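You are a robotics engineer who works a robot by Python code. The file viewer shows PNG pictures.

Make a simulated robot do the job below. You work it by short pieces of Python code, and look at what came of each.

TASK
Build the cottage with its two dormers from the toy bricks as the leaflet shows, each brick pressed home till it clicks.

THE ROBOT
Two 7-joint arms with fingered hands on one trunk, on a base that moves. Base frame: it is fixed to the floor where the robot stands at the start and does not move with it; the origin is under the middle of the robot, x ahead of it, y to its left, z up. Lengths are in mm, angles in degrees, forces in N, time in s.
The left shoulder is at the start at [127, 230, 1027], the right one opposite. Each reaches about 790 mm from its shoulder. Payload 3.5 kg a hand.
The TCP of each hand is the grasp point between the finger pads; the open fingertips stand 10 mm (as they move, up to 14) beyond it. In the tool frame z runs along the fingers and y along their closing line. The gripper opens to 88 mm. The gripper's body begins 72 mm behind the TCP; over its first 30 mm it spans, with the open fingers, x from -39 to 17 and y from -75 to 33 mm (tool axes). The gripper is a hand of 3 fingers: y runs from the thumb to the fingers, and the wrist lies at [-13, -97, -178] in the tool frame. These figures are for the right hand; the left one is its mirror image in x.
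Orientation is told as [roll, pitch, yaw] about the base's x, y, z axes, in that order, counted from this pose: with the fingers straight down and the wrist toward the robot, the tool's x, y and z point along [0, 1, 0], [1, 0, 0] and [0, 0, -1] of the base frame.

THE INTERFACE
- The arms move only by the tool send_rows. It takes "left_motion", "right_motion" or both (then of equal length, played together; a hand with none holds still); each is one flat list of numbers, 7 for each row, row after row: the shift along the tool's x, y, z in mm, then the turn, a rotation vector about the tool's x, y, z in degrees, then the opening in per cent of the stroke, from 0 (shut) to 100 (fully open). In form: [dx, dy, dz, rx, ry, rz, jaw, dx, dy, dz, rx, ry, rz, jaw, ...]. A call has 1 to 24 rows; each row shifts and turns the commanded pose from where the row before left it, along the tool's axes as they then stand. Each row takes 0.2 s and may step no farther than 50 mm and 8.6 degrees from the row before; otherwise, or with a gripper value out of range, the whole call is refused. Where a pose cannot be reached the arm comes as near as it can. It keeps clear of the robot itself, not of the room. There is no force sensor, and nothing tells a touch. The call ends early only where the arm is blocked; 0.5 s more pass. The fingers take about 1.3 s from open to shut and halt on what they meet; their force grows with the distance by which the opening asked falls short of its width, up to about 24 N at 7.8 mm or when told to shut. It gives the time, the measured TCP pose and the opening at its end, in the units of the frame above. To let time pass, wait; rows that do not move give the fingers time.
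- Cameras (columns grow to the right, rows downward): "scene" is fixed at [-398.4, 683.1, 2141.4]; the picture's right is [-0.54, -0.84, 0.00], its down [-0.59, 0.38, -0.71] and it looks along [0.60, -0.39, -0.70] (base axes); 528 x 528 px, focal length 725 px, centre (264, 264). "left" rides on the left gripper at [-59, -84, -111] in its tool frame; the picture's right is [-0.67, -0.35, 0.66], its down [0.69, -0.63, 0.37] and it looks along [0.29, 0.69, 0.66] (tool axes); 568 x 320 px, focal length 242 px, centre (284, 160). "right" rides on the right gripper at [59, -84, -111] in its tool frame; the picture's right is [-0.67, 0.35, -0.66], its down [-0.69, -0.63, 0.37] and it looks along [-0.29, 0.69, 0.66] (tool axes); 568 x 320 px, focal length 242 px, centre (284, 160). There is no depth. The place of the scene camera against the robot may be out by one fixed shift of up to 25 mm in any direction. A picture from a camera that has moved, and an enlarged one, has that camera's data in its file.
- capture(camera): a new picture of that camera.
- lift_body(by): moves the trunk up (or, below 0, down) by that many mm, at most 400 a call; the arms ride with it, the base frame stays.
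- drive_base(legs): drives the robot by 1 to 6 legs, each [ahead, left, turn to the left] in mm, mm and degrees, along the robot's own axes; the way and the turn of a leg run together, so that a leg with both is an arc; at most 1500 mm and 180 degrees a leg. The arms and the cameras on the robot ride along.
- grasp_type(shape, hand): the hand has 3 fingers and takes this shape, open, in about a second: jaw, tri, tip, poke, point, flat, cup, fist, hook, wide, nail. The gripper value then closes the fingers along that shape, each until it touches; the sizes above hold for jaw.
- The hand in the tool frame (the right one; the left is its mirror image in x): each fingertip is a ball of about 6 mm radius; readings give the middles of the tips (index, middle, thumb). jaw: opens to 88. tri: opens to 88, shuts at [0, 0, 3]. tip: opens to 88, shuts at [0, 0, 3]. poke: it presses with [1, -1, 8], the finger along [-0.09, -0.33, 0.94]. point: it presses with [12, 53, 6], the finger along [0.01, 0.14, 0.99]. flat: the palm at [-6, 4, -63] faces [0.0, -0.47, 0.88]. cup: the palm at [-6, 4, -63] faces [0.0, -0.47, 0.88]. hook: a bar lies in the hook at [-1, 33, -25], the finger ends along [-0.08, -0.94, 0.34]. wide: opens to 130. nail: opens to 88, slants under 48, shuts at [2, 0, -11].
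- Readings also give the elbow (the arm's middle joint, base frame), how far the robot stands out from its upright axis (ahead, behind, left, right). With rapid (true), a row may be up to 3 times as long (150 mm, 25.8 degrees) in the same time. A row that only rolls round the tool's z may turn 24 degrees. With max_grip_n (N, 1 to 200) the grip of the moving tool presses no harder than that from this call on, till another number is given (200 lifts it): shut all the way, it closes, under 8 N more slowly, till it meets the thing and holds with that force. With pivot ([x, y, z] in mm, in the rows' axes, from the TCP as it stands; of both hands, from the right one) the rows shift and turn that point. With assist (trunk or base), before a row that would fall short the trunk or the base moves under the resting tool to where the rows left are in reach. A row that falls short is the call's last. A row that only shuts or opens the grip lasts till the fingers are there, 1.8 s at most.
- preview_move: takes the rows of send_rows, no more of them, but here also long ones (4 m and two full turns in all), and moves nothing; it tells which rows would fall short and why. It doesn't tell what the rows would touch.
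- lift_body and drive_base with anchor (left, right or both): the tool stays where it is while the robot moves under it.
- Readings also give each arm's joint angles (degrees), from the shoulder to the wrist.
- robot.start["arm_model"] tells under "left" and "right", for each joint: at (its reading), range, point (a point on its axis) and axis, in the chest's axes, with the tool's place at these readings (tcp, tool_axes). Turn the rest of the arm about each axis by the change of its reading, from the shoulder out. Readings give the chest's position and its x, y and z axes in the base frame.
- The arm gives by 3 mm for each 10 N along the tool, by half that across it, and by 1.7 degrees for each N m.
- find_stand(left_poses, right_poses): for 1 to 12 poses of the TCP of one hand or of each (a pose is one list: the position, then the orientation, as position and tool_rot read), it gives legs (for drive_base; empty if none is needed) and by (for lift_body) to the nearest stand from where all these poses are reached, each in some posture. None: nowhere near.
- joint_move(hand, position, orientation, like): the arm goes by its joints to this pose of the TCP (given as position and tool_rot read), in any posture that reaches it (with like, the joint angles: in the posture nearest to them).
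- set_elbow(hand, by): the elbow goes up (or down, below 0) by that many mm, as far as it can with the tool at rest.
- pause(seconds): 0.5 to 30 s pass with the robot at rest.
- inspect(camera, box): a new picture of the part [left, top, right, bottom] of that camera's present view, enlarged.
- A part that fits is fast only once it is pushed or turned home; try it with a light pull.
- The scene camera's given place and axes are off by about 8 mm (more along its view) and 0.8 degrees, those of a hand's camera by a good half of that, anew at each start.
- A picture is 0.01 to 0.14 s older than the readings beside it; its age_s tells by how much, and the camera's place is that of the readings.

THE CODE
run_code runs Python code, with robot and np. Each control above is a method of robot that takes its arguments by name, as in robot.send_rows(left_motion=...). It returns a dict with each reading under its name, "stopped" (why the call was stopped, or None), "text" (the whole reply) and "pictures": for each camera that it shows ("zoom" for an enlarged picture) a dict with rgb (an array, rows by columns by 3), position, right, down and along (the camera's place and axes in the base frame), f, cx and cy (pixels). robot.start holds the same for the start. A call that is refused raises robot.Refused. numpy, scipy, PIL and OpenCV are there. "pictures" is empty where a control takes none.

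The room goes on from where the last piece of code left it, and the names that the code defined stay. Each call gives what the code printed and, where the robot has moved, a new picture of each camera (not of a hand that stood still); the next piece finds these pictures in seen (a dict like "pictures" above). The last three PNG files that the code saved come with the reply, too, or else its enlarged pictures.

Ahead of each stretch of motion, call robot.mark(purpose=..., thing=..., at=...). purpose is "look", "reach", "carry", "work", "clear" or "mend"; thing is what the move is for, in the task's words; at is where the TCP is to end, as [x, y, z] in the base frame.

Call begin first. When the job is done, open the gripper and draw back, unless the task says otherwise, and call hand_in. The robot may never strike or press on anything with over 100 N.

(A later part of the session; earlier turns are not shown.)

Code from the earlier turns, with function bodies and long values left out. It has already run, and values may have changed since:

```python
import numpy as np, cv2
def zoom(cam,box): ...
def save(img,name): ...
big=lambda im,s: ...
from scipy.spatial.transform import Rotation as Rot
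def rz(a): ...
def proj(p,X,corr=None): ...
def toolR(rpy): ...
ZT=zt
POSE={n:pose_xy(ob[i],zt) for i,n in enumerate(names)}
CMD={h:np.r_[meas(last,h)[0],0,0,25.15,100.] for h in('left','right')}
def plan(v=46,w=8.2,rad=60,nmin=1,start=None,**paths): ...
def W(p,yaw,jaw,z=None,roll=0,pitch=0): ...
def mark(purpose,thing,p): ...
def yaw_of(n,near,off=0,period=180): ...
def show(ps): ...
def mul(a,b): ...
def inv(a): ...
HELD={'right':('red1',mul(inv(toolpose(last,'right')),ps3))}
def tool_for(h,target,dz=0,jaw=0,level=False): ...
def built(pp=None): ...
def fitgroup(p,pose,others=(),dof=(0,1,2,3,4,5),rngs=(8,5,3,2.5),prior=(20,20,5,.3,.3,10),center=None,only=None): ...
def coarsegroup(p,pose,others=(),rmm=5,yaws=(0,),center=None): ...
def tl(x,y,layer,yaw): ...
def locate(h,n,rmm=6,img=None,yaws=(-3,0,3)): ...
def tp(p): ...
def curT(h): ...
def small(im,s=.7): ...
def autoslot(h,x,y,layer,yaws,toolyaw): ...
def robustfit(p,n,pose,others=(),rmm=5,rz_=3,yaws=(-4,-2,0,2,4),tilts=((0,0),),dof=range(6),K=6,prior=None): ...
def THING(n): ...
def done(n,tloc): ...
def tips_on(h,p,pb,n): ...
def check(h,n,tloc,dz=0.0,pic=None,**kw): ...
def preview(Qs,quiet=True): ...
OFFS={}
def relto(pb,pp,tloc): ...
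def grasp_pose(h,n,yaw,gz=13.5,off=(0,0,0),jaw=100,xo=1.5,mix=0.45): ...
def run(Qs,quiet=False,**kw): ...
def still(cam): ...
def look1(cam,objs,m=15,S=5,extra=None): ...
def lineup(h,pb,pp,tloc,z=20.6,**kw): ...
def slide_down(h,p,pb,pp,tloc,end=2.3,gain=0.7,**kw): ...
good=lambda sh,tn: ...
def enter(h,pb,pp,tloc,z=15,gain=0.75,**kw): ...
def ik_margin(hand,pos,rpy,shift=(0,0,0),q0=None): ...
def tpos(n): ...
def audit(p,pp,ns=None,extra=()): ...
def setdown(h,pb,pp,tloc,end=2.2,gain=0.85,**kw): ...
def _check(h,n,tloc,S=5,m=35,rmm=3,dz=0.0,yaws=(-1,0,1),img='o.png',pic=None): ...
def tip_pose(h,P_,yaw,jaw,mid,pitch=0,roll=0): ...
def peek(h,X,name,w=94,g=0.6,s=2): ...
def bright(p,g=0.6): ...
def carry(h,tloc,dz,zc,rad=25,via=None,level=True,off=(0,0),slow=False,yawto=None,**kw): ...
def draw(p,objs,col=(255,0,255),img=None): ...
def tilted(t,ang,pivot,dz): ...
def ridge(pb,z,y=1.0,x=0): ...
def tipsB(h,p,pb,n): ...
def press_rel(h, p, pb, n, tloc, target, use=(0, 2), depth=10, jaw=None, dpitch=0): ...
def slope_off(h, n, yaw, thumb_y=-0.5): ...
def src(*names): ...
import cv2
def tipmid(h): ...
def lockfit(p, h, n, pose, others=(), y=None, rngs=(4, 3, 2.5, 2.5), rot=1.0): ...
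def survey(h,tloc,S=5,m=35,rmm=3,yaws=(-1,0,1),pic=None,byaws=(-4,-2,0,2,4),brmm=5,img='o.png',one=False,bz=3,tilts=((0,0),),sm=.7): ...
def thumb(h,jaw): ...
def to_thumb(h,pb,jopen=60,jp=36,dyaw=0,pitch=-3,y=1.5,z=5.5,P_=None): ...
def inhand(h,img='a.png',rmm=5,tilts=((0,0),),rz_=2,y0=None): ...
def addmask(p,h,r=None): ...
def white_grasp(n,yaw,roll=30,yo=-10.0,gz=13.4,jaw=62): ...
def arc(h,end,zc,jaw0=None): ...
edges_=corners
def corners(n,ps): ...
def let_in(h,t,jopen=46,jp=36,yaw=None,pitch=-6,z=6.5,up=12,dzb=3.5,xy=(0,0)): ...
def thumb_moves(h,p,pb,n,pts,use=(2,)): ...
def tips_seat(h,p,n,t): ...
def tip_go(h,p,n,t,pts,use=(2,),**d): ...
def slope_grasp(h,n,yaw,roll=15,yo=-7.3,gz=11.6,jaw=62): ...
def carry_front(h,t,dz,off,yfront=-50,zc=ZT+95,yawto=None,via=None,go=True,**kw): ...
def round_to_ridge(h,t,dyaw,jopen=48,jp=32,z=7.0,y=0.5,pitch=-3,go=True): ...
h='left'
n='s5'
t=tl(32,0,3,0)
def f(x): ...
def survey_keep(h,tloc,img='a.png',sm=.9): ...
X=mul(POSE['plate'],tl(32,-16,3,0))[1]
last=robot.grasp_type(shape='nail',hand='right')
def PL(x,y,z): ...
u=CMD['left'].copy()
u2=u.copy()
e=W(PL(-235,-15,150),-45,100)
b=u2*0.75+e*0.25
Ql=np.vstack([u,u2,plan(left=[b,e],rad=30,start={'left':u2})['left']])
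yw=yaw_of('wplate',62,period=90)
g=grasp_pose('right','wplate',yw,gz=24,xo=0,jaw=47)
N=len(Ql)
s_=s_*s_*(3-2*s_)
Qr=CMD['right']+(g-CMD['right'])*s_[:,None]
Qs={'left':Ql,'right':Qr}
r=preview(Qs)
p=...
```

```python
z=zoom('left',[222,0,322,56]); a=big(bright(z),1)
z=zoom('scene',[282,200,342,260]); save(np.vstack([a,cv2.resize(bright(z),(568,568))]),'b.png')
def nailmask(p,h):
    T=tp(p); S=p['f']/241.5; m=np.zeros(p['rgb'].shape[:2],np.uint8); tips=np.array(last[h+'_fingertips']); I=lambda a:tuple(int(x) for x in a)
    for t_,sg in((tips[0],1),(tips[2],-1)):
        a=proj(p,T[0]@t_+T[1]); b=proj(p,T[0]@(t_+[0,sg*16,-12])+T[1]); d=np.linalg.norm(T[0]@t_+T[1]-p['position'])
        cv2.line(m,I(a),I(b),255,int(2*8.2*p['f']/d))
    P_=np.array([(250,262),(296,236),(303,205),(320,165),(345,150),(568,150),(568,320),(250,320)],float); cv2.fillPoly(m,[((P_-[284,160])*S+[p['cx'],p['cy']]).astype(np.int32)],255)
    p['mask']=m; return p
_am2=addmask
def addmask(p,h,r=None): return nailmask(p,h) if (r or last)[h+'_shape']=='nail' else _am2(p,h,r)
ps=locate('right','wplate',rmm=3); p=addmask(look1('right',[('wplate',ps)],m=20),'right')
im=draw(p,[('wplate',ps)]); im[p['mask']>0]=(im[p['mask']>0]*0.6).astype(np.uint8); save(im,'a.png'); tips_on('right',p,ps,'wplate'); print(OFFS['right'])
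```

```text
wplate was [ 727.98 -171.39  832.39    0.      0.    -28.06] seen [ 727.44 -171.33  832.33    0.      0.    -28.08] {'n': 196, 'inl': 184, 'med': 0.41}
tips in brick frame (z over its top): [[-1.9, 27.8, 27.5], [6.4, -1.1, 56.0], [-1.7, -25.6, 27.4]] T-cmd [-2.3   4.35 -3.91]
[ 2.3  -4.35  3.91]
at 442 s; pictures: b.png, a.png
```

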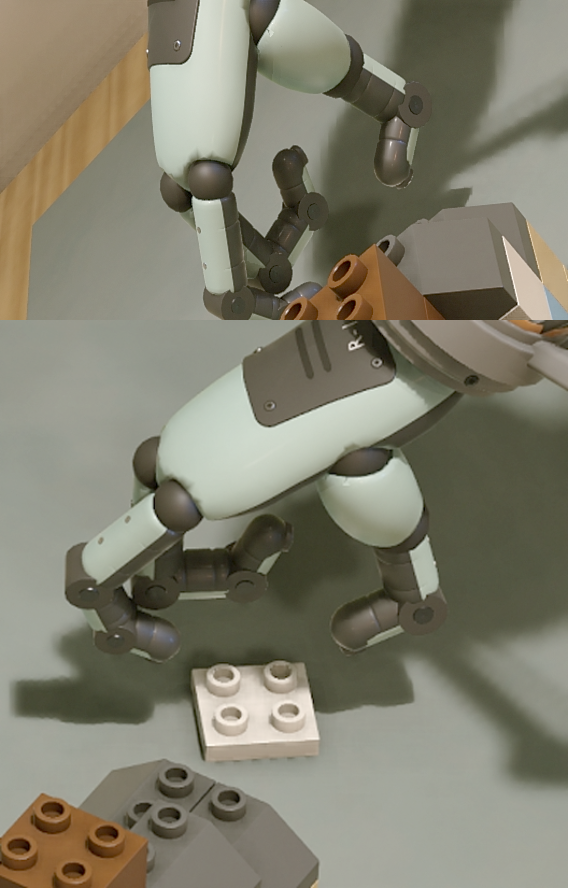

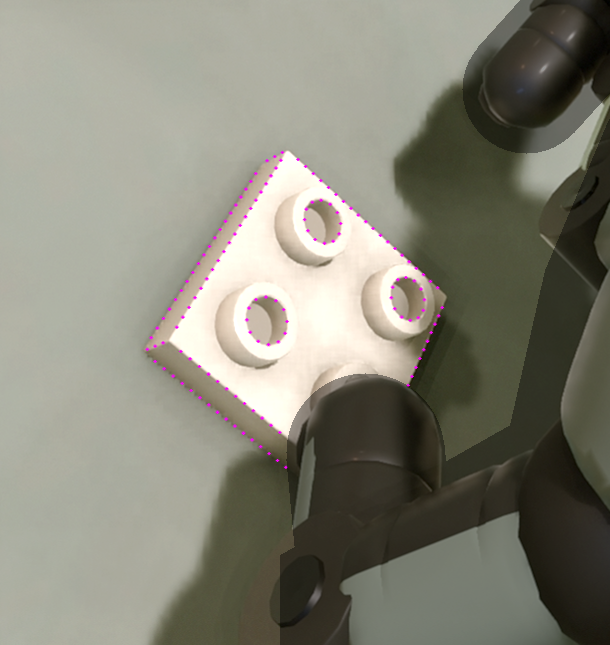

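```python
h='right'; n='wplate'
tb=tipsB(h,p,ps,n)[[0,2]].mean(0); d=ps[0]@(np.array([0,-0.5,-0.9])-tb); g=CMD[h].copy(); g[:3]+=d; print(d)
mark('reach',THING(n),g)
Q=[CMD[h]+np.r_[d[:2]*min(1,f*1.6),d[2]*f,0,0,0,0] for f in(0.3,0.62,0.87,1.0)]+[g]; c_=g.copy(); c_[6]=0
run({h:np.array(Q+[c_,c_])},max_grip_n=5)
p=addmask(look1(h,[(n,ps)],m=20),h); ps2,info=robustfit(p,n,ps,rmm=4,rz_=3,yaws=(-4,-2,0,2,4),tilts=((0,0),(5,0),(-5,0),(0,5),(0,-5)))
HELD[h]=(n,mul(inv(tp(p)),ps2)); print(show(ps2),info,'in hand',show(HELD[h][1])); tips_on(h,p,ps2,n); save(draw(p,[(n,ps2)]),'a.png')
z=zoom('scene',[290,218,330,258]); save(bright(z),'b.png')
```

```text
[  0.86  -2.22 -28.33]
right t=444.7 pos[ 729.3 -170.8  827.4] rot[ 0.3  0.2 62. ] d[-0.42  5.04 -2.73] [0.3  0.2  0.06] w=27.1 tips[[0.4, 19.4, -10.9], [-8.1, -3.2, -44.6], [0.6, -21.2, -12.2]] elbow(uv)[ 309. -713.] 1109.8
[ 728.47 -171.64  832.54    0.1    -0.45  -27.93] {'n': 145, 'inl': 128, 'med': 0.28, 'sc': [0.81, 0.81, 0.81, 0.81]} in hand [  -0.41   -0.43   -5.49 -179.51    0.72  179.97]
tips in brick frame (z over its top): [[-0.7, 19.9, -0.7], [8.2, -2.4, 33.0], [-0.9, -20.7, 0.9]] T-cmd [-1.44  4.75 -3.08]
at 445 s; pictures: scene, right, a.png, b.png
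```

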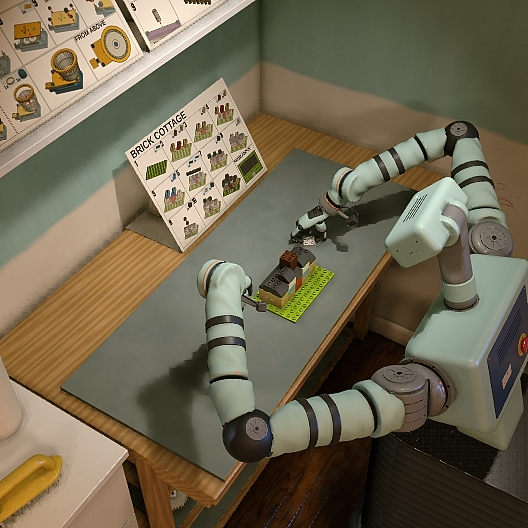

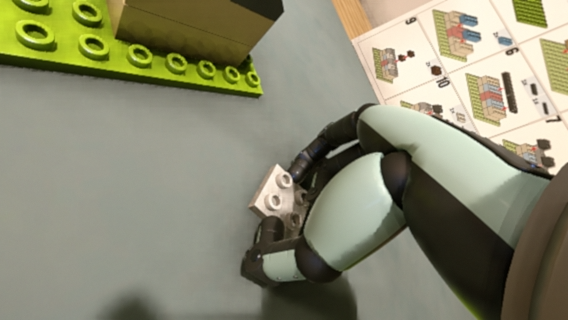

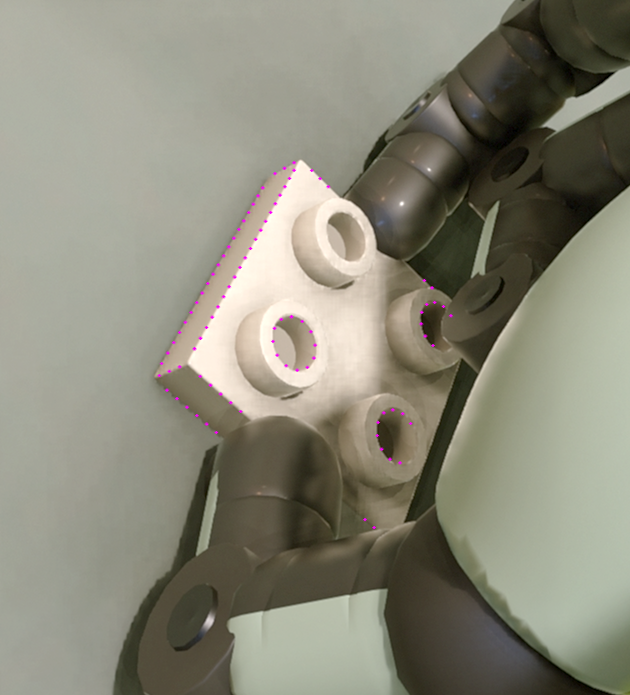

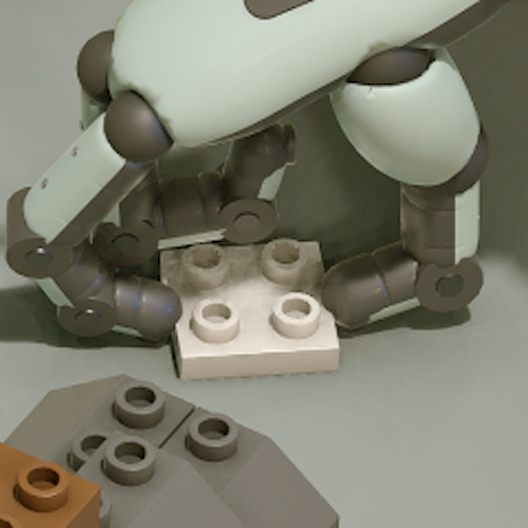

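```python
POSE['plate']=(rz(-66.25),np.array([612.6,-41.0,ZT]))
t=autoslot(h,0,-48,0,(0,90,180,270),114); print(show(t),tool_for(h,mul(POSE['plate'],t),dz=12))
def at(x,y,z,yaw):
    return np.r_[PL(x,y,z)-toolR([0,0,yaw])@HELD[h][1][1]+[1.0,-3.5,2.5],0,0,yaw,0]
yf=tool_for(h,mul(POSE['plate'],t),dz=12)[5]
L=[CMD[h]+[0,0,z,0,0,0,0] for z in(5,13,21)]
wp=[at(168,8,29,82),at(158,-54,28,yf-1),at(50,-57,23,yf),at(0,-52,6.44+12,yf)]
Q=np.vstack([L,plan(right=wp,start={'right':L[-1]},rad=35,v=30)['right']]); r=preview({h:Q})
for q in Q: print(np.round(mul(inv(POSE['plate']),(np.eye(3),q[:3]-[1,-3.5,2.5]+[0,0,5.5]))[1]).astype(int).tolist(),round(q[5]),end='; ')
```

```text
[  0.   -48.     6.44   0.     0.    90.  ] [568.08 -60.17 845.64   0.72   0.49 113.72   0.  ]
16 rows: every row is in reach
[167, 53, 5] 62; [167, 53, 13] 62; [167, 53, 21] 62; [167, 45, 23] 66; [167, 27, 26] 73; [167, 11, 28] 81; [165, -6, 28] 89; [163, -21, 29] 96; [158, -37, 28] 104; [141, -52, 27] 111; [114, -56, 26] 113; [86, -56, 25] 113; [58, -57, 23] 114; [30, -55, 21] 114; [9, -53, 19] 114; [0, -52, 18] 114;
at 445 s; pictures: scene
```

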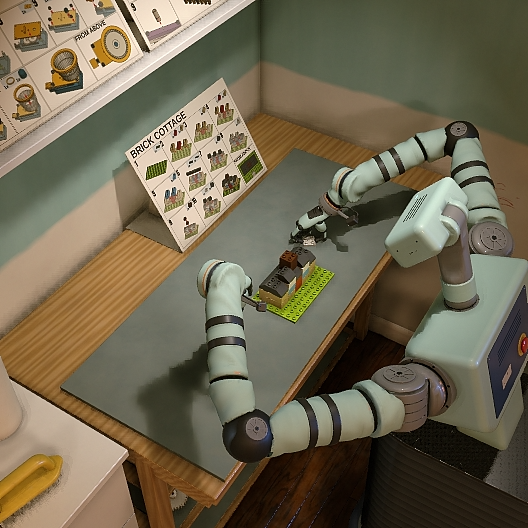

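```python
mark('carry',THING(n),Q[-1]); run({h:Q[:3]})
ps=mul(curT(h),HELD[h][1]); p=addmask(look1(h,[(n,ps)],m=20),h); ps=mul(tp(p),HELD[h][1]); ps2,info=robustfit(p,n,ps,rmm=3,rz_=3,yaws=(-3,0,3),tilts=((0,0),(5,0),(-5,0),(0,5),(0,-5)))
HELD[h]=(n,mul(inv(tp(p)),ps2)); print(show(ps2),info,'in hand',show(HELD[h][1])); tips_on(h,p,ps2,n); save(small(draw(p,[(n,ps2)])),'a.png')
```

```text
right t=445.8 pos[ 729.6 -170.9  848.5] rot[ 0.2  0.2 62. ] d[-0.12  4.94 -2.63] [0.2  0.2  0.06] w=26.1 tips[[1.6, 18.3, -11.5], [-7.8, -3.6, -48.5], [0.4, -20.6, -10.8]] elbow(uv)[ 303. -714.] 1119.8
[ 727.28 -171.33  853.01    4.59   -5.1   -27.4 ] {'n': 163, 'inl': 150, 'med': 0.3, 'sc': [0.83, 0.83, 0.83, 0.83]} in hand [  -0.47   -0.39   -3.88 -175.11    5.33  179.47]
tips in brick frame (z over its top): [[-1.2, 19.3, 0.1], [11.4, 0.5, 37.9], [-0.4, -19.5, 2.7]] T-cmd [-2.69  5.07 -2.01]
at 446 s; pictures: scene, right, a.png
```

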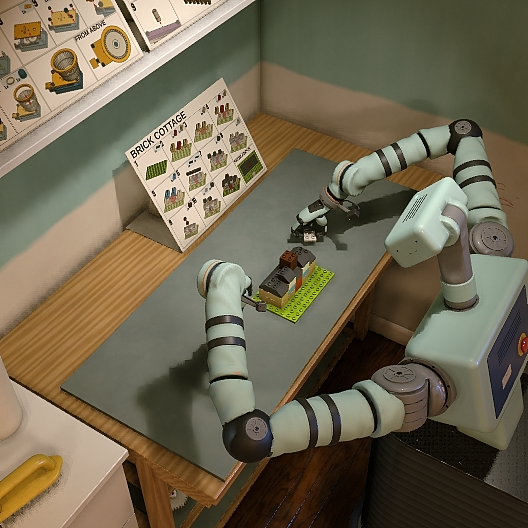

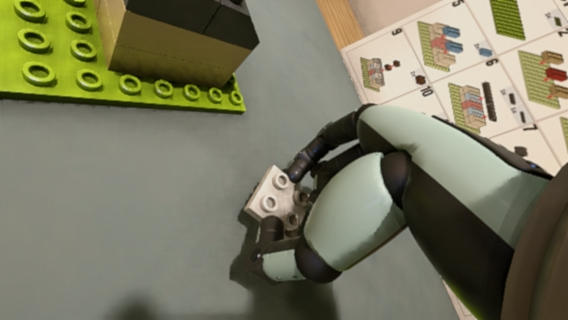

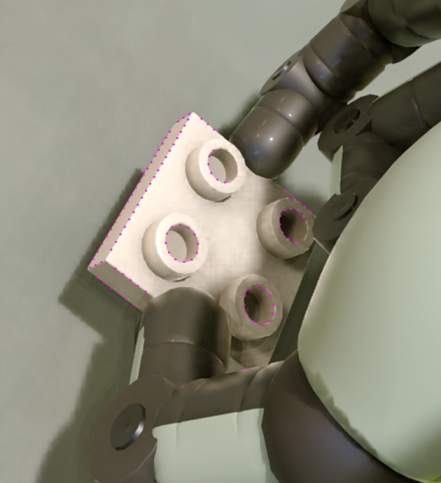

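```python
z=zoom('scene',[292,218,326,252]); a=bright(z)
z2=zoom('left',[240,20,300,54]); save(np.vstack([cv2.resize(a,(568,568)),bright(z2)]),'b.png')
save(peek('right',ps2[1]+ps2[0]@[0,-16,3],None,w=80),'a.png'); print(robot.capture(camera='right')['clock'])
```

```text
Traceback (most recent call last):
  File "code232", line 3, in <module>
    save(peek('right',ps2[1]+ps2[0]@[0,-16,3],None,w=80),'a.png'); print(robot.capture(camera='right')['clock'])
                                                                         ~~~~~~~~~~~~~~~~~~~~~~~~~~~~~^^^^^^^^^
KeyError: 'clock'
at 446 s; pictures: b.png, a.png
```

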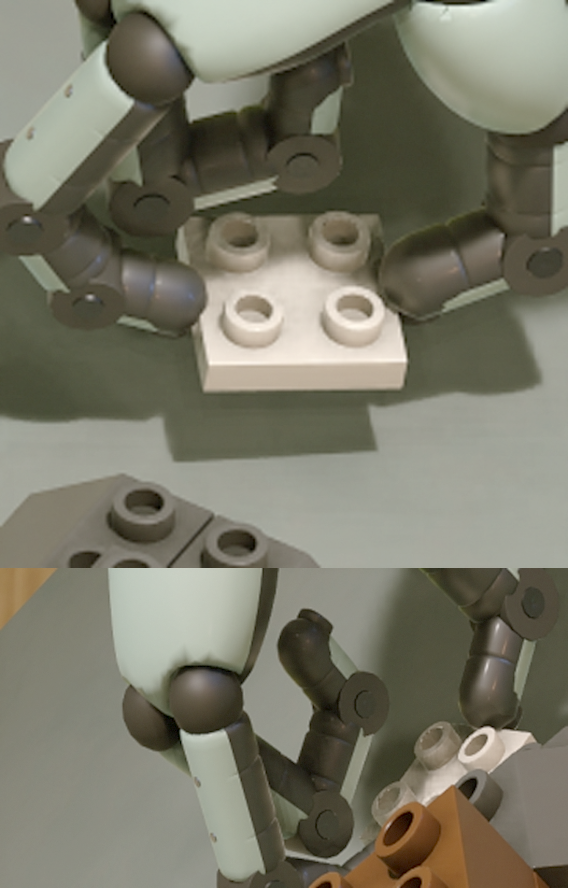

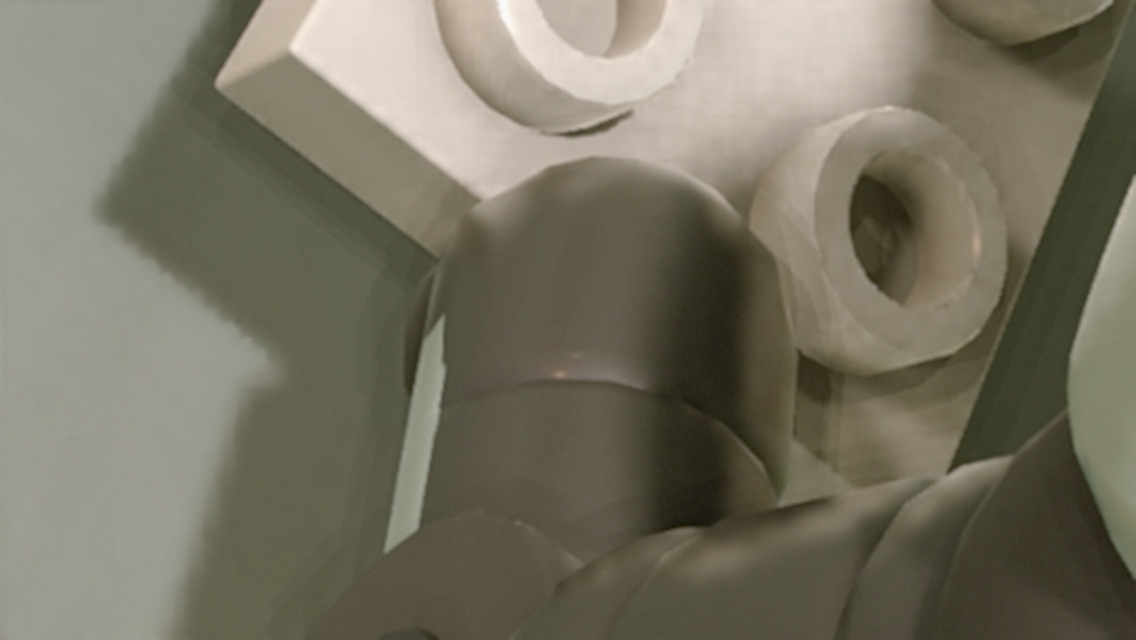

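```python
Q2=Q[3:].copy(); Q2[:,2]+=np.linspace(0,2.5,len(Q2)); run({h:Q2})
p,pb,pp=survey(h,t,rmm=5,one=True,brmm=3,byaws=(-3,0,3),bz=3,tilts=((0,0),(5,0),(-5,0),(0,5),(0,-5)),img='a.png',sm=1); tips_on(h,p,pb,n); edges_(pb,pp,t)
z=zoom('left',[280,20,420,140]); save(big(bright(z),2),'b.png')
```

```text
right t=449.5 pos[565.5 -62.1 851. ] rot[  0.3  -0.3 114.2] d[0.04 3.11 0.36] [ 0.3  -0.3   0.48] w=25.6 tips[[1.6, 18.3, -11.5], [-7.8, -3.6, -48.5], [0.4, -20.6, -10.8]] elbow(uv)[ 376. -647.] 1120.0
wplate {'n': 101, 'inl': 79, 'med': 0.35, 'sc': [0.47, 0.42, 0.4, 0.4]} in hand [  -1.6    -0.18   -0.95 -173.07   14.05  179.29]
plate [613.72 -40.69 832.86   0.02  -0.03 -66.08] {'n': 336, 'inl': 306, 'med': 0.18} T-cmd [-0.19  4.08 -1.63]
>> vs slot: shift [-0.77 -2.97 10.66] turn [13.7   7.37  1.76]
tips in brick frame (z over its top): [[-0.3, 19.7, 2.6], [17.5, 1.9, 38.7], [0.2, -19.0, 6.5]] T-cmd [-0.19  4.08 -1.63]
[[-16.2, -19.03, 8.85], [-16.43, -3.69, 12.61], [-16.67, 11.65, 16.38]]
[[15.13, -17.59, 4.95], [14.89, -2.25, 8.71], [14.65, 13.1, 12.48]]
at 449 s; pictures: scene, right, a.png, b.png
```

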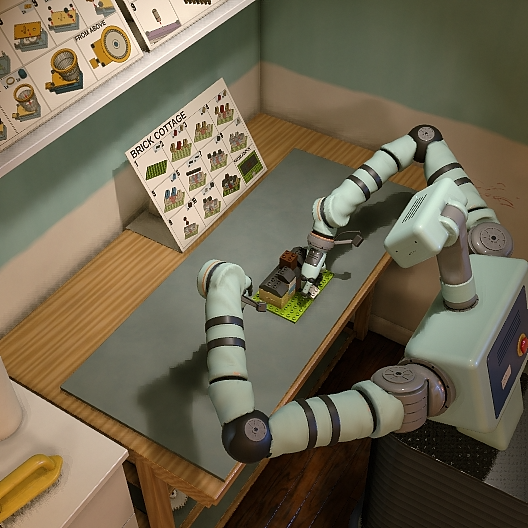

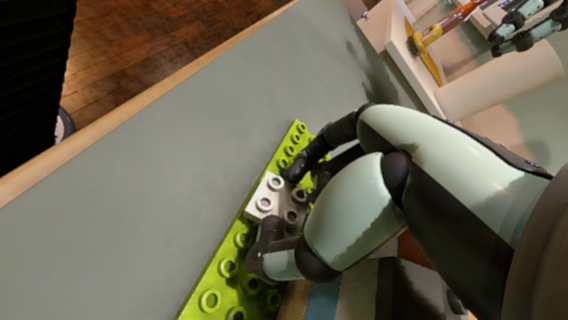

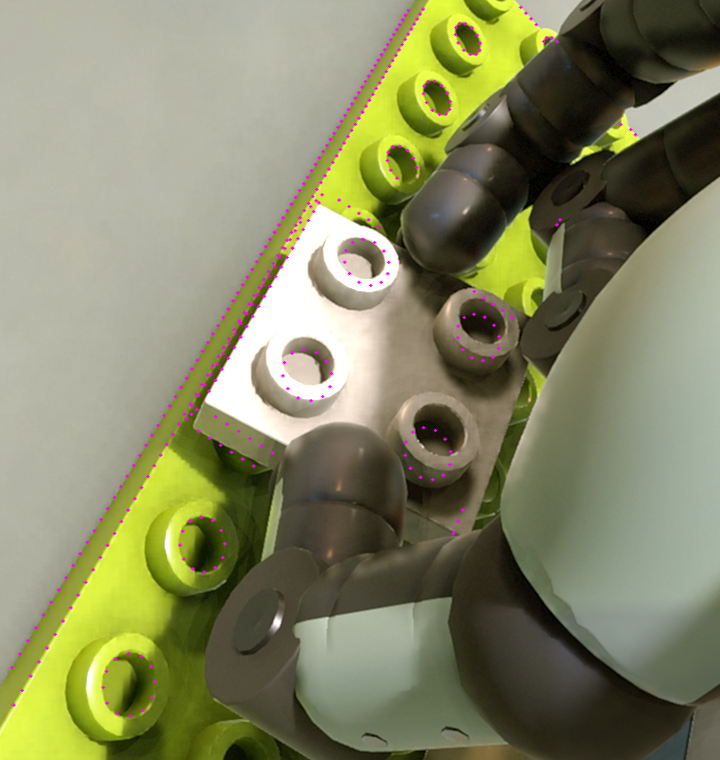

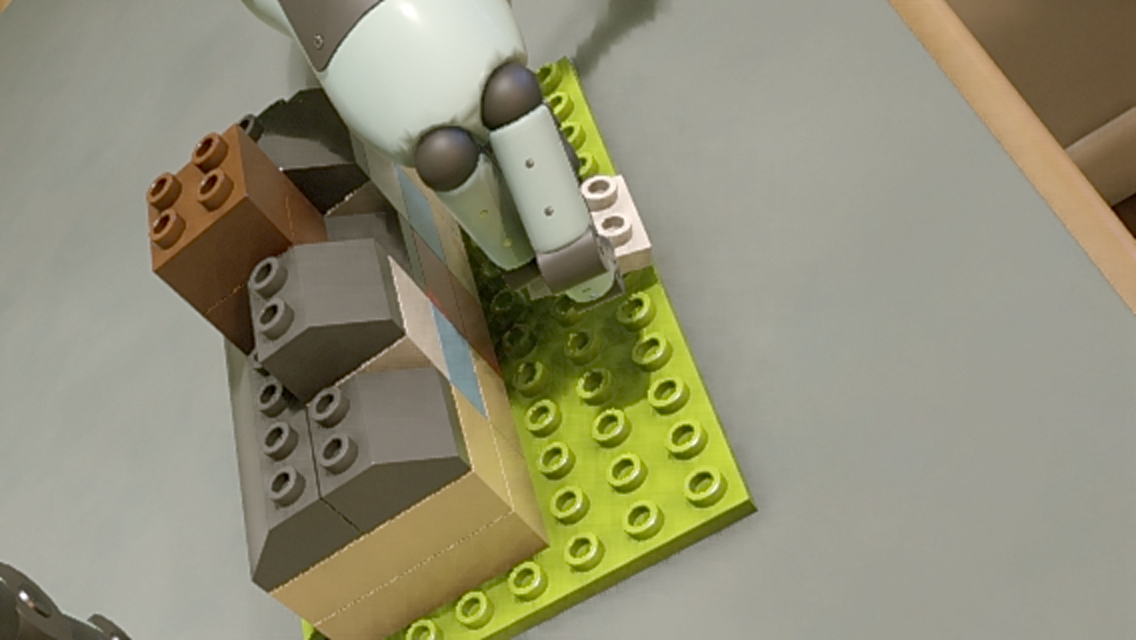

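```python
T=tp(p); base=mul(T,(Rot.from_euler('xyz',[180,0,180],degrees=True).as_matrix(),np.array([-0.5,-0.4,-4.0])))
oth=built(pp)
q,info=robustfit(p,n,base,oth,rmm=3,rz_=3,yaws=(-2,0,2),tilts=[(a,b) for a in(-7,-3,0,3,7) for b in(-30,-25,-20,-15,-10,10,15,20,25)],K=12)
print(info,show(mul(inv(T),q)),relto(q,pp,t)); tips_on(h,p,q,n); edges_(q,pp,t)
save(draw(p,oth+[(n,q)]),'a.png')
```

```text
{'n': 136, 'inl': 129, 'med': 0.36, 'sc': [0.84, 0.83, 0.83, 0.83]} [  -2.24   -0.67   -2.66  179.81   24.73 -179.8 ] (array([-0.27, -2.32, 12.36]), array([24.44,  0.18, -0.05]))
tips in brick frame (z over its top): [[0.1, 18.9, 3.7], [24.2, -3.0, 33.3], [1.1, -20.0, 2.4]] T-cmd [-0.19  4.08 -1.63]
[[-16.1, -16.7, 5.87], [-16.07, -2.31, 12.41], [-16.05, 12.07, 18.95]]
[[15.5, -16.7, 5.77], [15.53, -2.32, 12.31], [15.55, 12.07, 18.85]]
at 449 s; pictures: a.png
```

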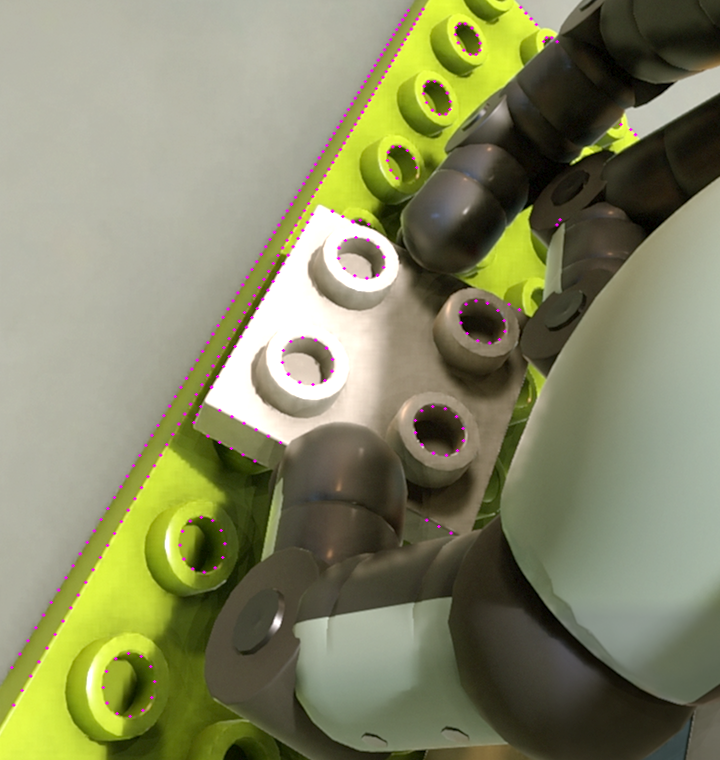

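```python
ex,ey=pp[0][:,0],pp[0][:,1]; q0=CMD[h].copy()
mark('carry',THING(n),q0-[0,0,8,0,0,0,0])
run({h:np.array([q0+np.r_[a*ex+b*ey+[0,0,c],0,0,0,0] for a,b,c in((0.1,2.2,-2.8),(0.2,4.2,-5.4),(0.2,5.6,-7.8))])})
def wfit(tilts,z=4):
    ps=mul(POSE['plate'],(t[0],t[1]+[0,0,z])); p=addmask(look1(h,[(n,ps)],m=26),h)
    pp=coarsegroup(p,POSE['plate'],[(n,ps)],rmm=3,yaws=(-1,0,1),center=ps[1]); pp,i2=fitgroup(p,pp,[(n,ps)],center=ps[1],rngs=(10,8,5,3,2.5,2.5)); POSE['plate']=pp
    q,info=robustfit(p,n,mul(pp,(t[0],t[1]+[0,0,z])),built(pp),rmm=4,rz_=3,yaws=(-3,0,3),tilts=tilts,K=12)
    print('plate',show(pp),i2); print('>>',info,*relto(q,pp,t)); tips_on(h,p,q,n); edges_(q,pp,t); save(small(draw(p,built(pp)+[(n,q)]),0.9),'a.png'); return p,q,pp
p,pb,pp=wfit([(a,b) for a in(-4,0,4) for b in(-20,-15,-10,-5,0,5,10,15,20)],z=5)
```

```text
right t=450.3 pos[570.5 -58.6 842.8] rot[  0.5  -0.5 114.2] d[-0.16  4.52 -0.04] [ 0.5  -0.5   0.48] w=24.4 tips[[1.7, 17.0, -9.9], [-7.9, -2.1, -48.6], [2.1, -20.4, -11.0]] elbow(uv)[ 378. -645.] 1108.5
plate [613.72 -41.85 833.36  -0.05  -0.16 -66.03] {'n': 369, 'inl': 335, 'med': 0.19}
>> {'n': 156, 'inl': 149, 'med': 0.37, 'sc': [0.85, 0.85, 0.85, 0.85]} [-0.51  2.13  4.56] [2.63 0.57 3.78]
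tips in brick frame (z over its top): [[-1.1, 17.3, 2.6], [9.3, -2.3, 40.8], [-3.8, -20.0, 3.8]] T-cmd [-0.    2.9   0.17]
[[-15.23, -14.66, 3.96], [-16.27, 1.09, 4.69], [-17.31, 16.83, 5.42]]
[[16.3, -12.58, 3.69], [15.26, 3.17, 4.42], [14.22, 18.92, 5.15]]
at 450 s; pictures: scene, right, a.png
```

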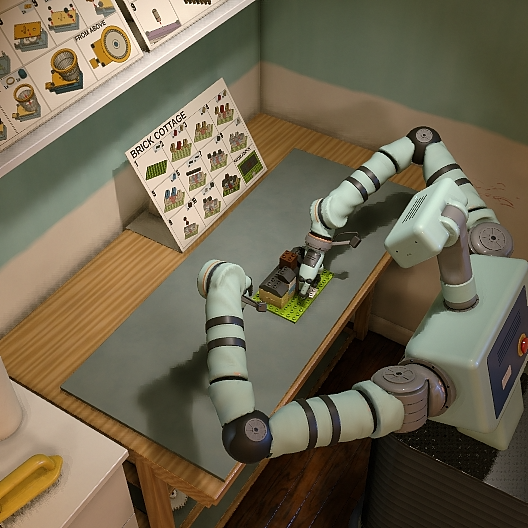

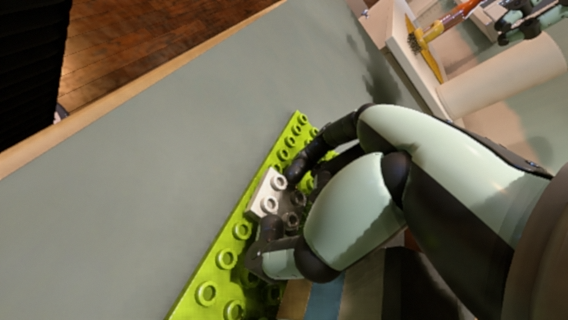

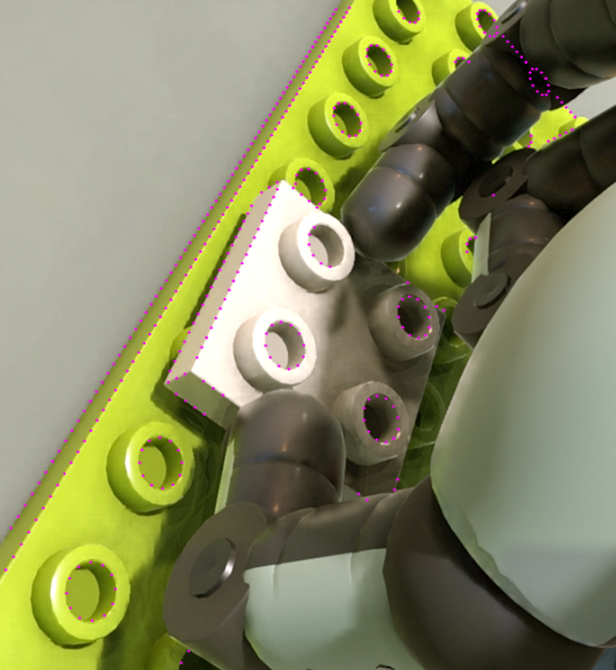

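```python
ex,ey=pp[0][:,0],pp[0][:,1]; q0=CMD[h].copy()
run({h:np.array([q0+np.r_[a*ex+b*ey+[0,0,c],0,0,w_,0] for a,b,c,w_ in((0.2,-1.2,0.5,-2.0),(0.45,-2.3,0.3,-4.0))])})
p,pb,pp=wfit([(a,b) for a in(-4,0,4) for b in(-8,-4,0,4,8)],z=4)
```

```text
right t=451.1 pos[568.4 -60.5 842.2] rot[  0.6  -0.4 110. ] d[-0.34  3.97 -0.94] [ 0.6  -0.4   0.28] w=24.3 tips[[1.7, 17.0, -9.9], [-7.9, -2.1, -48.6], [1.0, -19.7, -11.0]] elbow(uv)[ 373. -643.] 1120.1
plate [613.05 -42.83 833.9    0.02  -0.2  -66.13] {'n': 339, 'inl': 309, 'med': 0.26}
>> {'n': 156, 'inl': 148, 'med': 0.35, 'sc': [0.84, 0.84, 0.84, 0.84]} [-0.3   0.12  3.4 ] [6.23 0.35 0.44]
tips in brick frame (z over its top): [[-0.9, 17.0, 2.8], [11.7, -2.9, 40.2], [-2.9, -19.7, 4.0]] T-cmd [-1.01  1.85 -0.75]
[[-15.98, -15.71, 1.77], [-16.1, -0.0, 3.49], [-16.21, 15.7, 5.2]]
[[15.62, -15.46, 1.59], [15.5, 0.25, 3.31], [15.39, 15.95, 5.02]]
at 451 s; pictures: scene, right, a.png
```

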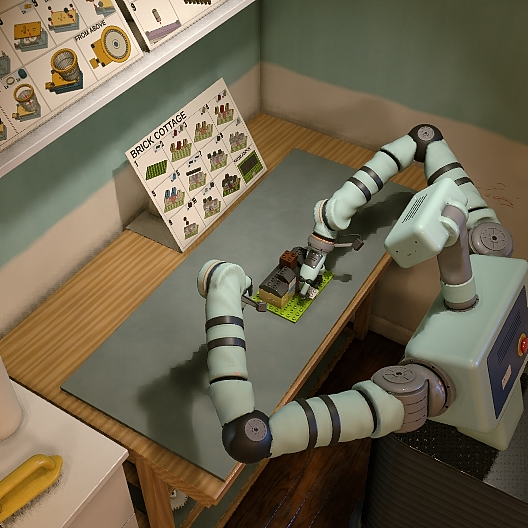

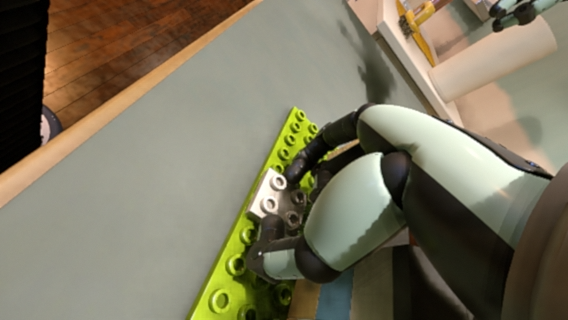

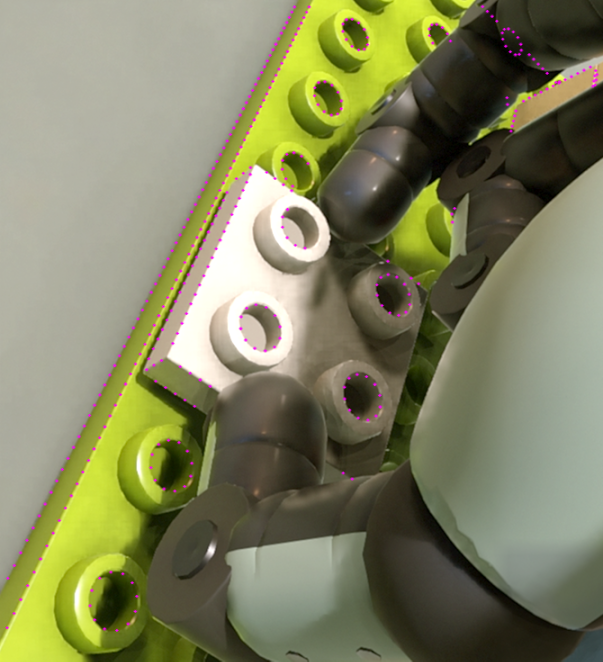

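```python
HELD.pop(h); o1=CMD[h].copy(); o1[6]=46
u=o1.copy(); u[2]+=12; u[5]=112; u[:2]+=-1.5*ey[:2]
e=o1.copy(); e[2]=ZT+37; e[5]=116; e[:2]+=-5*ey[:2]-10*ex[:2]
mark('work',THING(n),PL(-20,-48,20)); run({h:np.array([o1,u,(u+2*e)/3,e])},max_grip_n=200)
last=robot.grasp_type(shape='jaw',hand='right'); CMD['right'][6]=100; print(last['right_fingertips'],last['stopped'])
p,pb,sh,tn=check(h,n,t,dz=3,img='a.png')
```

```text
right t=452.9 pos[560.7 -52.5 869.2] rot[  0.5  -0.1 116.2] d[ 0.59  4.86 -0.48] [ 0.5 -0.1  0.2] w=40.9 tips[[1.1, 27.6, -10.2], [-8.1, -2.3, -39.1], [0.8, -27.2, -11.0]] elbow(uv)[ 374. -639.] 1127.5
[[5.4, 49.3, 1.5], [-9.0, 43.9, 4.1], [0.6, -49.1, 1.4]] None
plate [614.52 -41.68 833.07   0.03  -0.12 -66.08] {'n': 498, 'inl': 458, 'med': 0.33}
>> wplate {'n': 200, 'inl': 182, 'med': 0.25, 'sc': [0.81, 0.81, 0.81, 0.81]} vs slot: shift [-0.09  0.07  3.55] turn [ 6.79  0.02 -0.08]
at 454 s; pictures: scene, right, a.png
```

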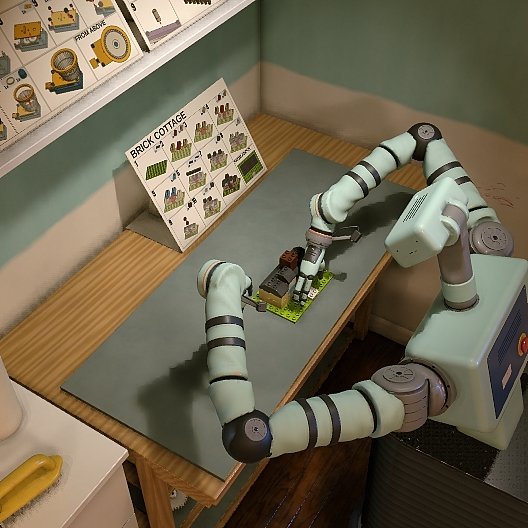

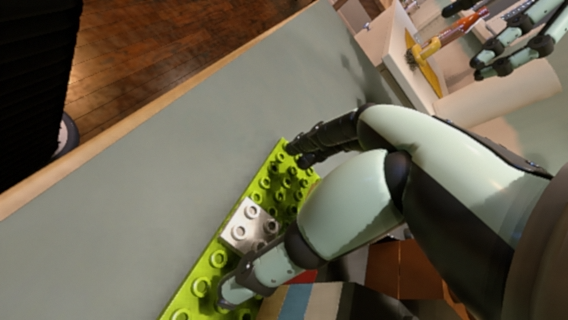

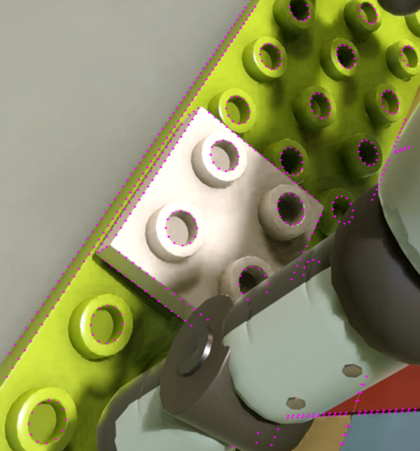

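```python
P_=mul(POSE['plate'],t)[1]+POSE['plate'][0]@[0.3,0.8,3.55+6+6+7.5]
e=tip_pose(h,P_,116,32,thumb(h,32),pitch=-5,roll=-3); print(e,CMD[h])
Q=np.array([CMD[h]+(e-CMD[h])*f for f in(0.15,0.4,0.7,0.92,1,1)]); Q[:,6]=[75,52,36,32,32,32]
run({h:Q})
p,pb,sh,tn=check(h,n,t,dz=3,img='a.png'); print(tips_seat(h,p,n,t).round(1),tp(p)[1]-CMD[h][:3])
z=zoom('left',[280,20,420,140]); save(big(bright(z),1.5) if False else bright(z),'b.png')
```

```text
[562.33 -45.18 867.29  -3.    -5.   116.    32.  ] [560.11 -57.36 869.68   0.     0.   116.   100.  ]
right t=455.7 pos[563.2 -42.  866.6] rot[ -2.4  -5.  116.3] d[ 0.87  3.18 -0.69] [0.6 0.  0.3] w=27.5 tips[[4.6, 14.7, 1.7], [-9.2, 17.4, 3.0], [1.3, -15.9, 1.4]] elbow(uv)[ 376. -645.] 1112.7
plate [613.33 -41.45 831.84  -0.01  -0.02 -66.04] {'n': 484, 'inl': 428, 'med': 0.38}
>> wplate {'n': 191, 'inl': 175, 'med': 0.3, 'sc': [0.79, 0.79, 0.79, 0.79]} vs slot: shift [ 0.   -0.01  3.75] turn [ 6.77 -0.07 -0.09]
[[-34.6  -4.   20. ]
 [-37.9   9.7  19.5]
 [ -4.2   0.5  17.7]] [ 0.07  2.95 -2.44]
at 456 s; pictures: scene, right, a.png, b.png
```

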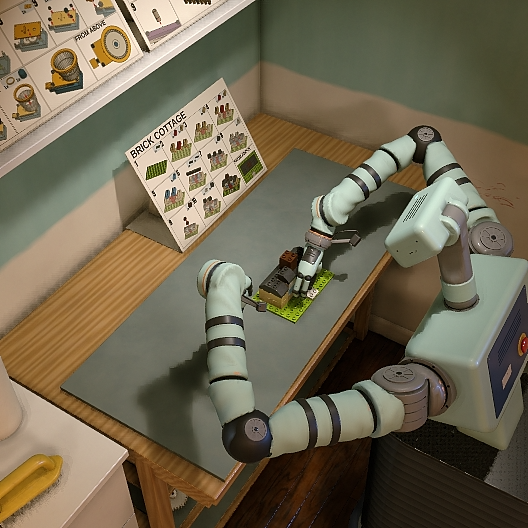

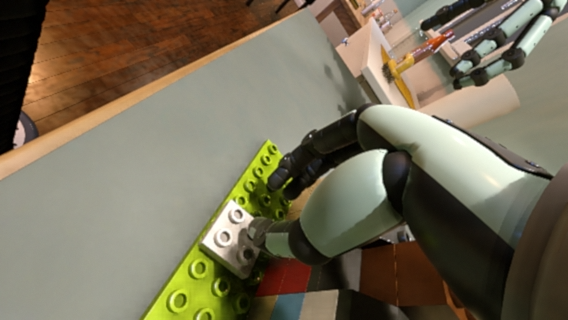

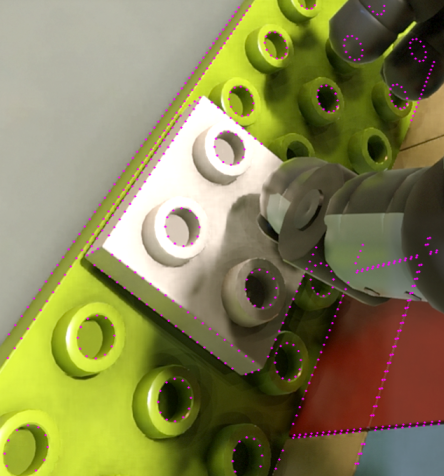

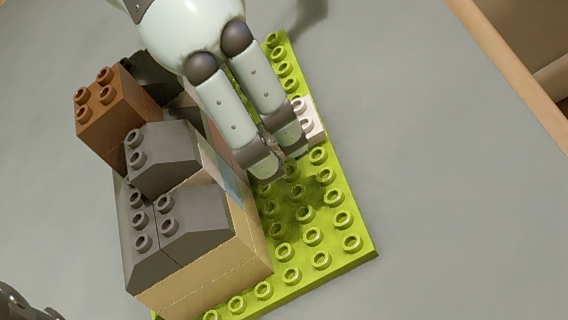

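```python
run({h:np.array([CMD[h]+np.r_[1.5*ex[:2],-3.0,0,0,0,0]])})
p,pb,sh,tn=check(h,n,t,dz=3,img='a.png'); print(tips_seat(h,p,n,t).round(1),tp(p)[1]-CMD[h][:3])
```

```text
right t=456.2 pos[562.7 -43.3 863.7] rot[ -2.6  -5.1 116.3] d[-0.24  3.25 -0.59] [ 0.4 -0.1  0.3] w=28.2 tips[[4.8, 19.9, 3.2], [-9.7, 19.9, 3.1], [0.1, -19.9, 2.1]] elbow(uv)[ 377. -648.] 1116.0
plate [613.78 -41.34 833.46   0.02   0.03 -66.  ] {'n': 519, 'inl': 455, 'med': 0.37}
>> wplate {'n': 178, 'inl': 166, 'med': 0.27, 'sc': [0.86, 0.86, 0.86, 0.86]} vs slot: shift [ 0.03 -0.02  3.78] turn [ 6.86 -0.05 -0.08]
[[-38.4  -4.3  15.4]
 [-38.9  10.2  16.2]
 [  1.2   2.   13.2]] [ 0.56  3.01 -1.32]
at 456 s; pictures: scene, right, a.png
```

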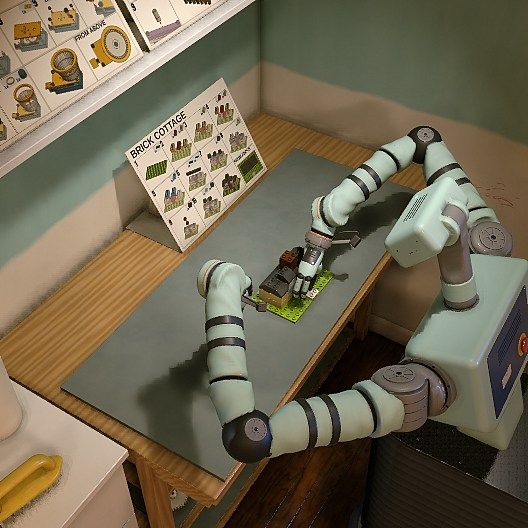

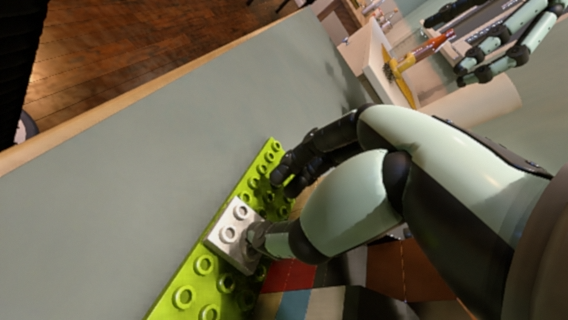

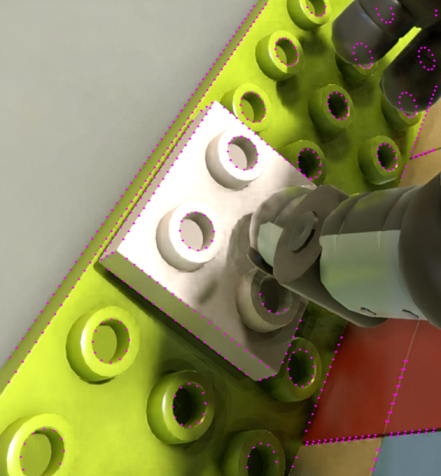

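```python
mark('work',THING(n),CMD[h]-[0,0,15,0,0,0,0])
tip_go(h,p,n,t,[(0.9,1.0,10.5),(0.8,0.7,7.5),(0.8,0.5,4.3),(0.8,0.5,1.0),(0.8,0.5,-2.2)])
p,pb,sh,tn=check(h,n,t,dz=0.5,img='a.png'); print(tips_seat(h,p,n,t).round(1),tp(p)[1]-CMD[h][:3])
X=mul(POSE['plate'],tl(14,-54,0,0))[1]; peek(h,X,'b.png',w=110)
```

```text
plate [613.52 -41.41 832.12   0.01  -0.01 -66.09] {'n': 481, 'inl': 421, 'med': 0.35}
>> wplate {'n': 164, 'inl': 149, 'med': 0.46, 'sc': [0.77, 0.77, 0.77, 0.77]} vs slot: shift [ 0.08 -0.09 -0.04] turn [ 0.22  0.01 -0.07]
[[-38.3  -6.3   8.1]
 [-38.8   8.1   8.9]
 [  0.4   0.6   6.6]] [-0.09  2.42  5.65]
at 458 s; pictures: scene, right, a.png, b.png
```

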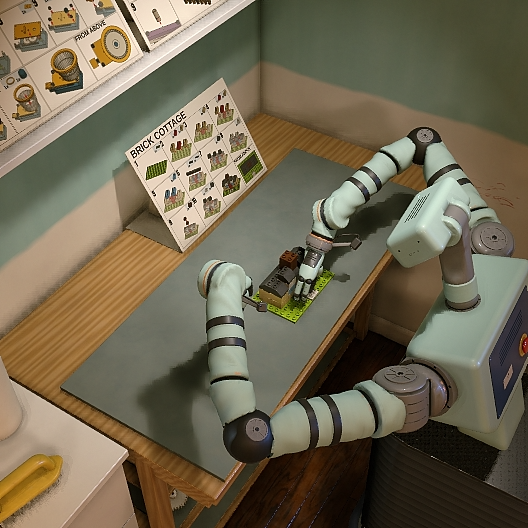

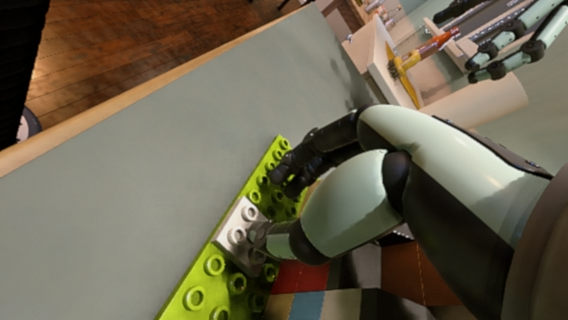

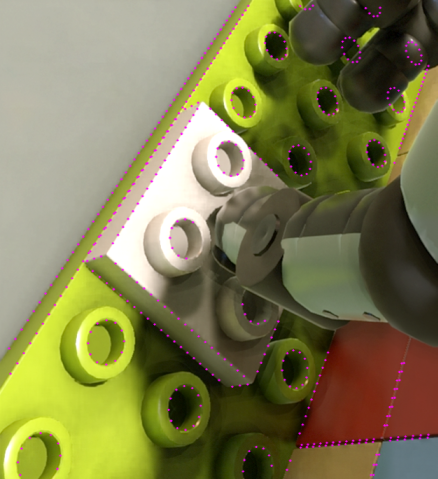

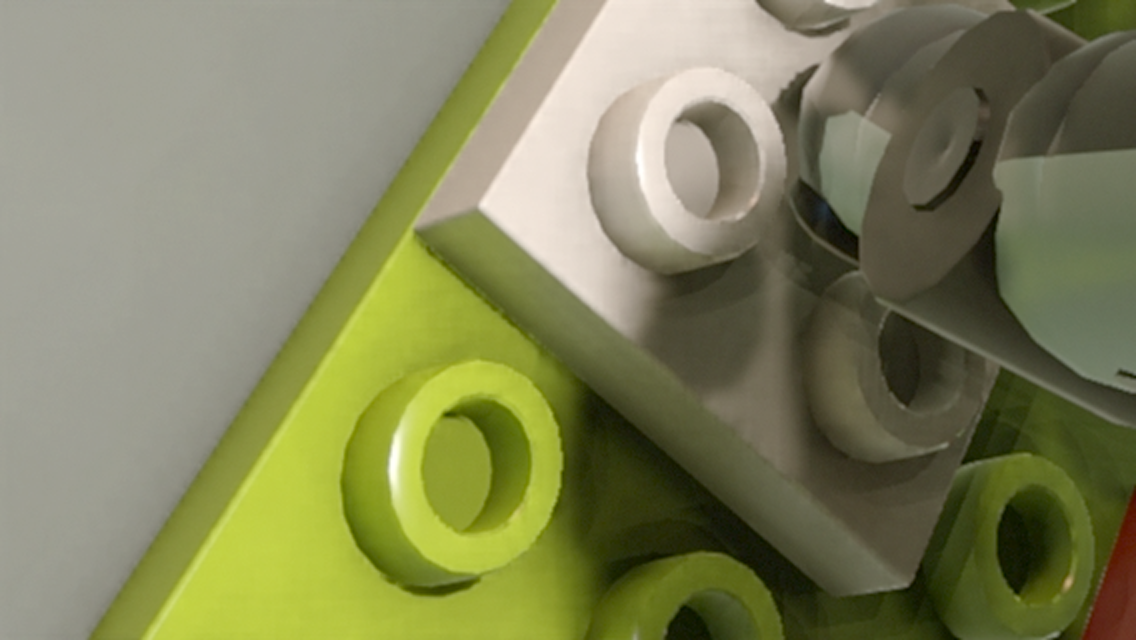

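```python
done('wplate',t); OFFS['right']=np.array([0.3,-3.2,1.8]); yp=show(POSE['plate'])[5]+180
def cm(x,y,z,jaw,yaw=yp): return W(PL(x,y,z)+OFFS['right'],yaw,jaw)
u=CMD[h].copy(); u[2]+=16; u[4]=-3
wp=[cm(-14,-50,125,58),cm(2.5,14.5,131,62)]
Q=np.vstack([u,plan(right=wp,start={'right':u},rad=45,v=36)['right']]); r=preview({h:Q})
for q in Q: print(np.round(mul(inv(POSE['plate']),(np.eye(3),q[:3]-OFFS[h]))[1]).astype(int).tolist(),round(q[6]),end='; ')
```

```text
7 rows: every row is in reach
[-19, -49, 31] 32; [-18, -49, 47] 36; [-17, -49, 79] 45; [-13, -44, 110] 54; [-6, -20, 128] 60; [0, 4, 130] 61; [2, 15, 131] 62;
at 458 s; pictures: scene
```

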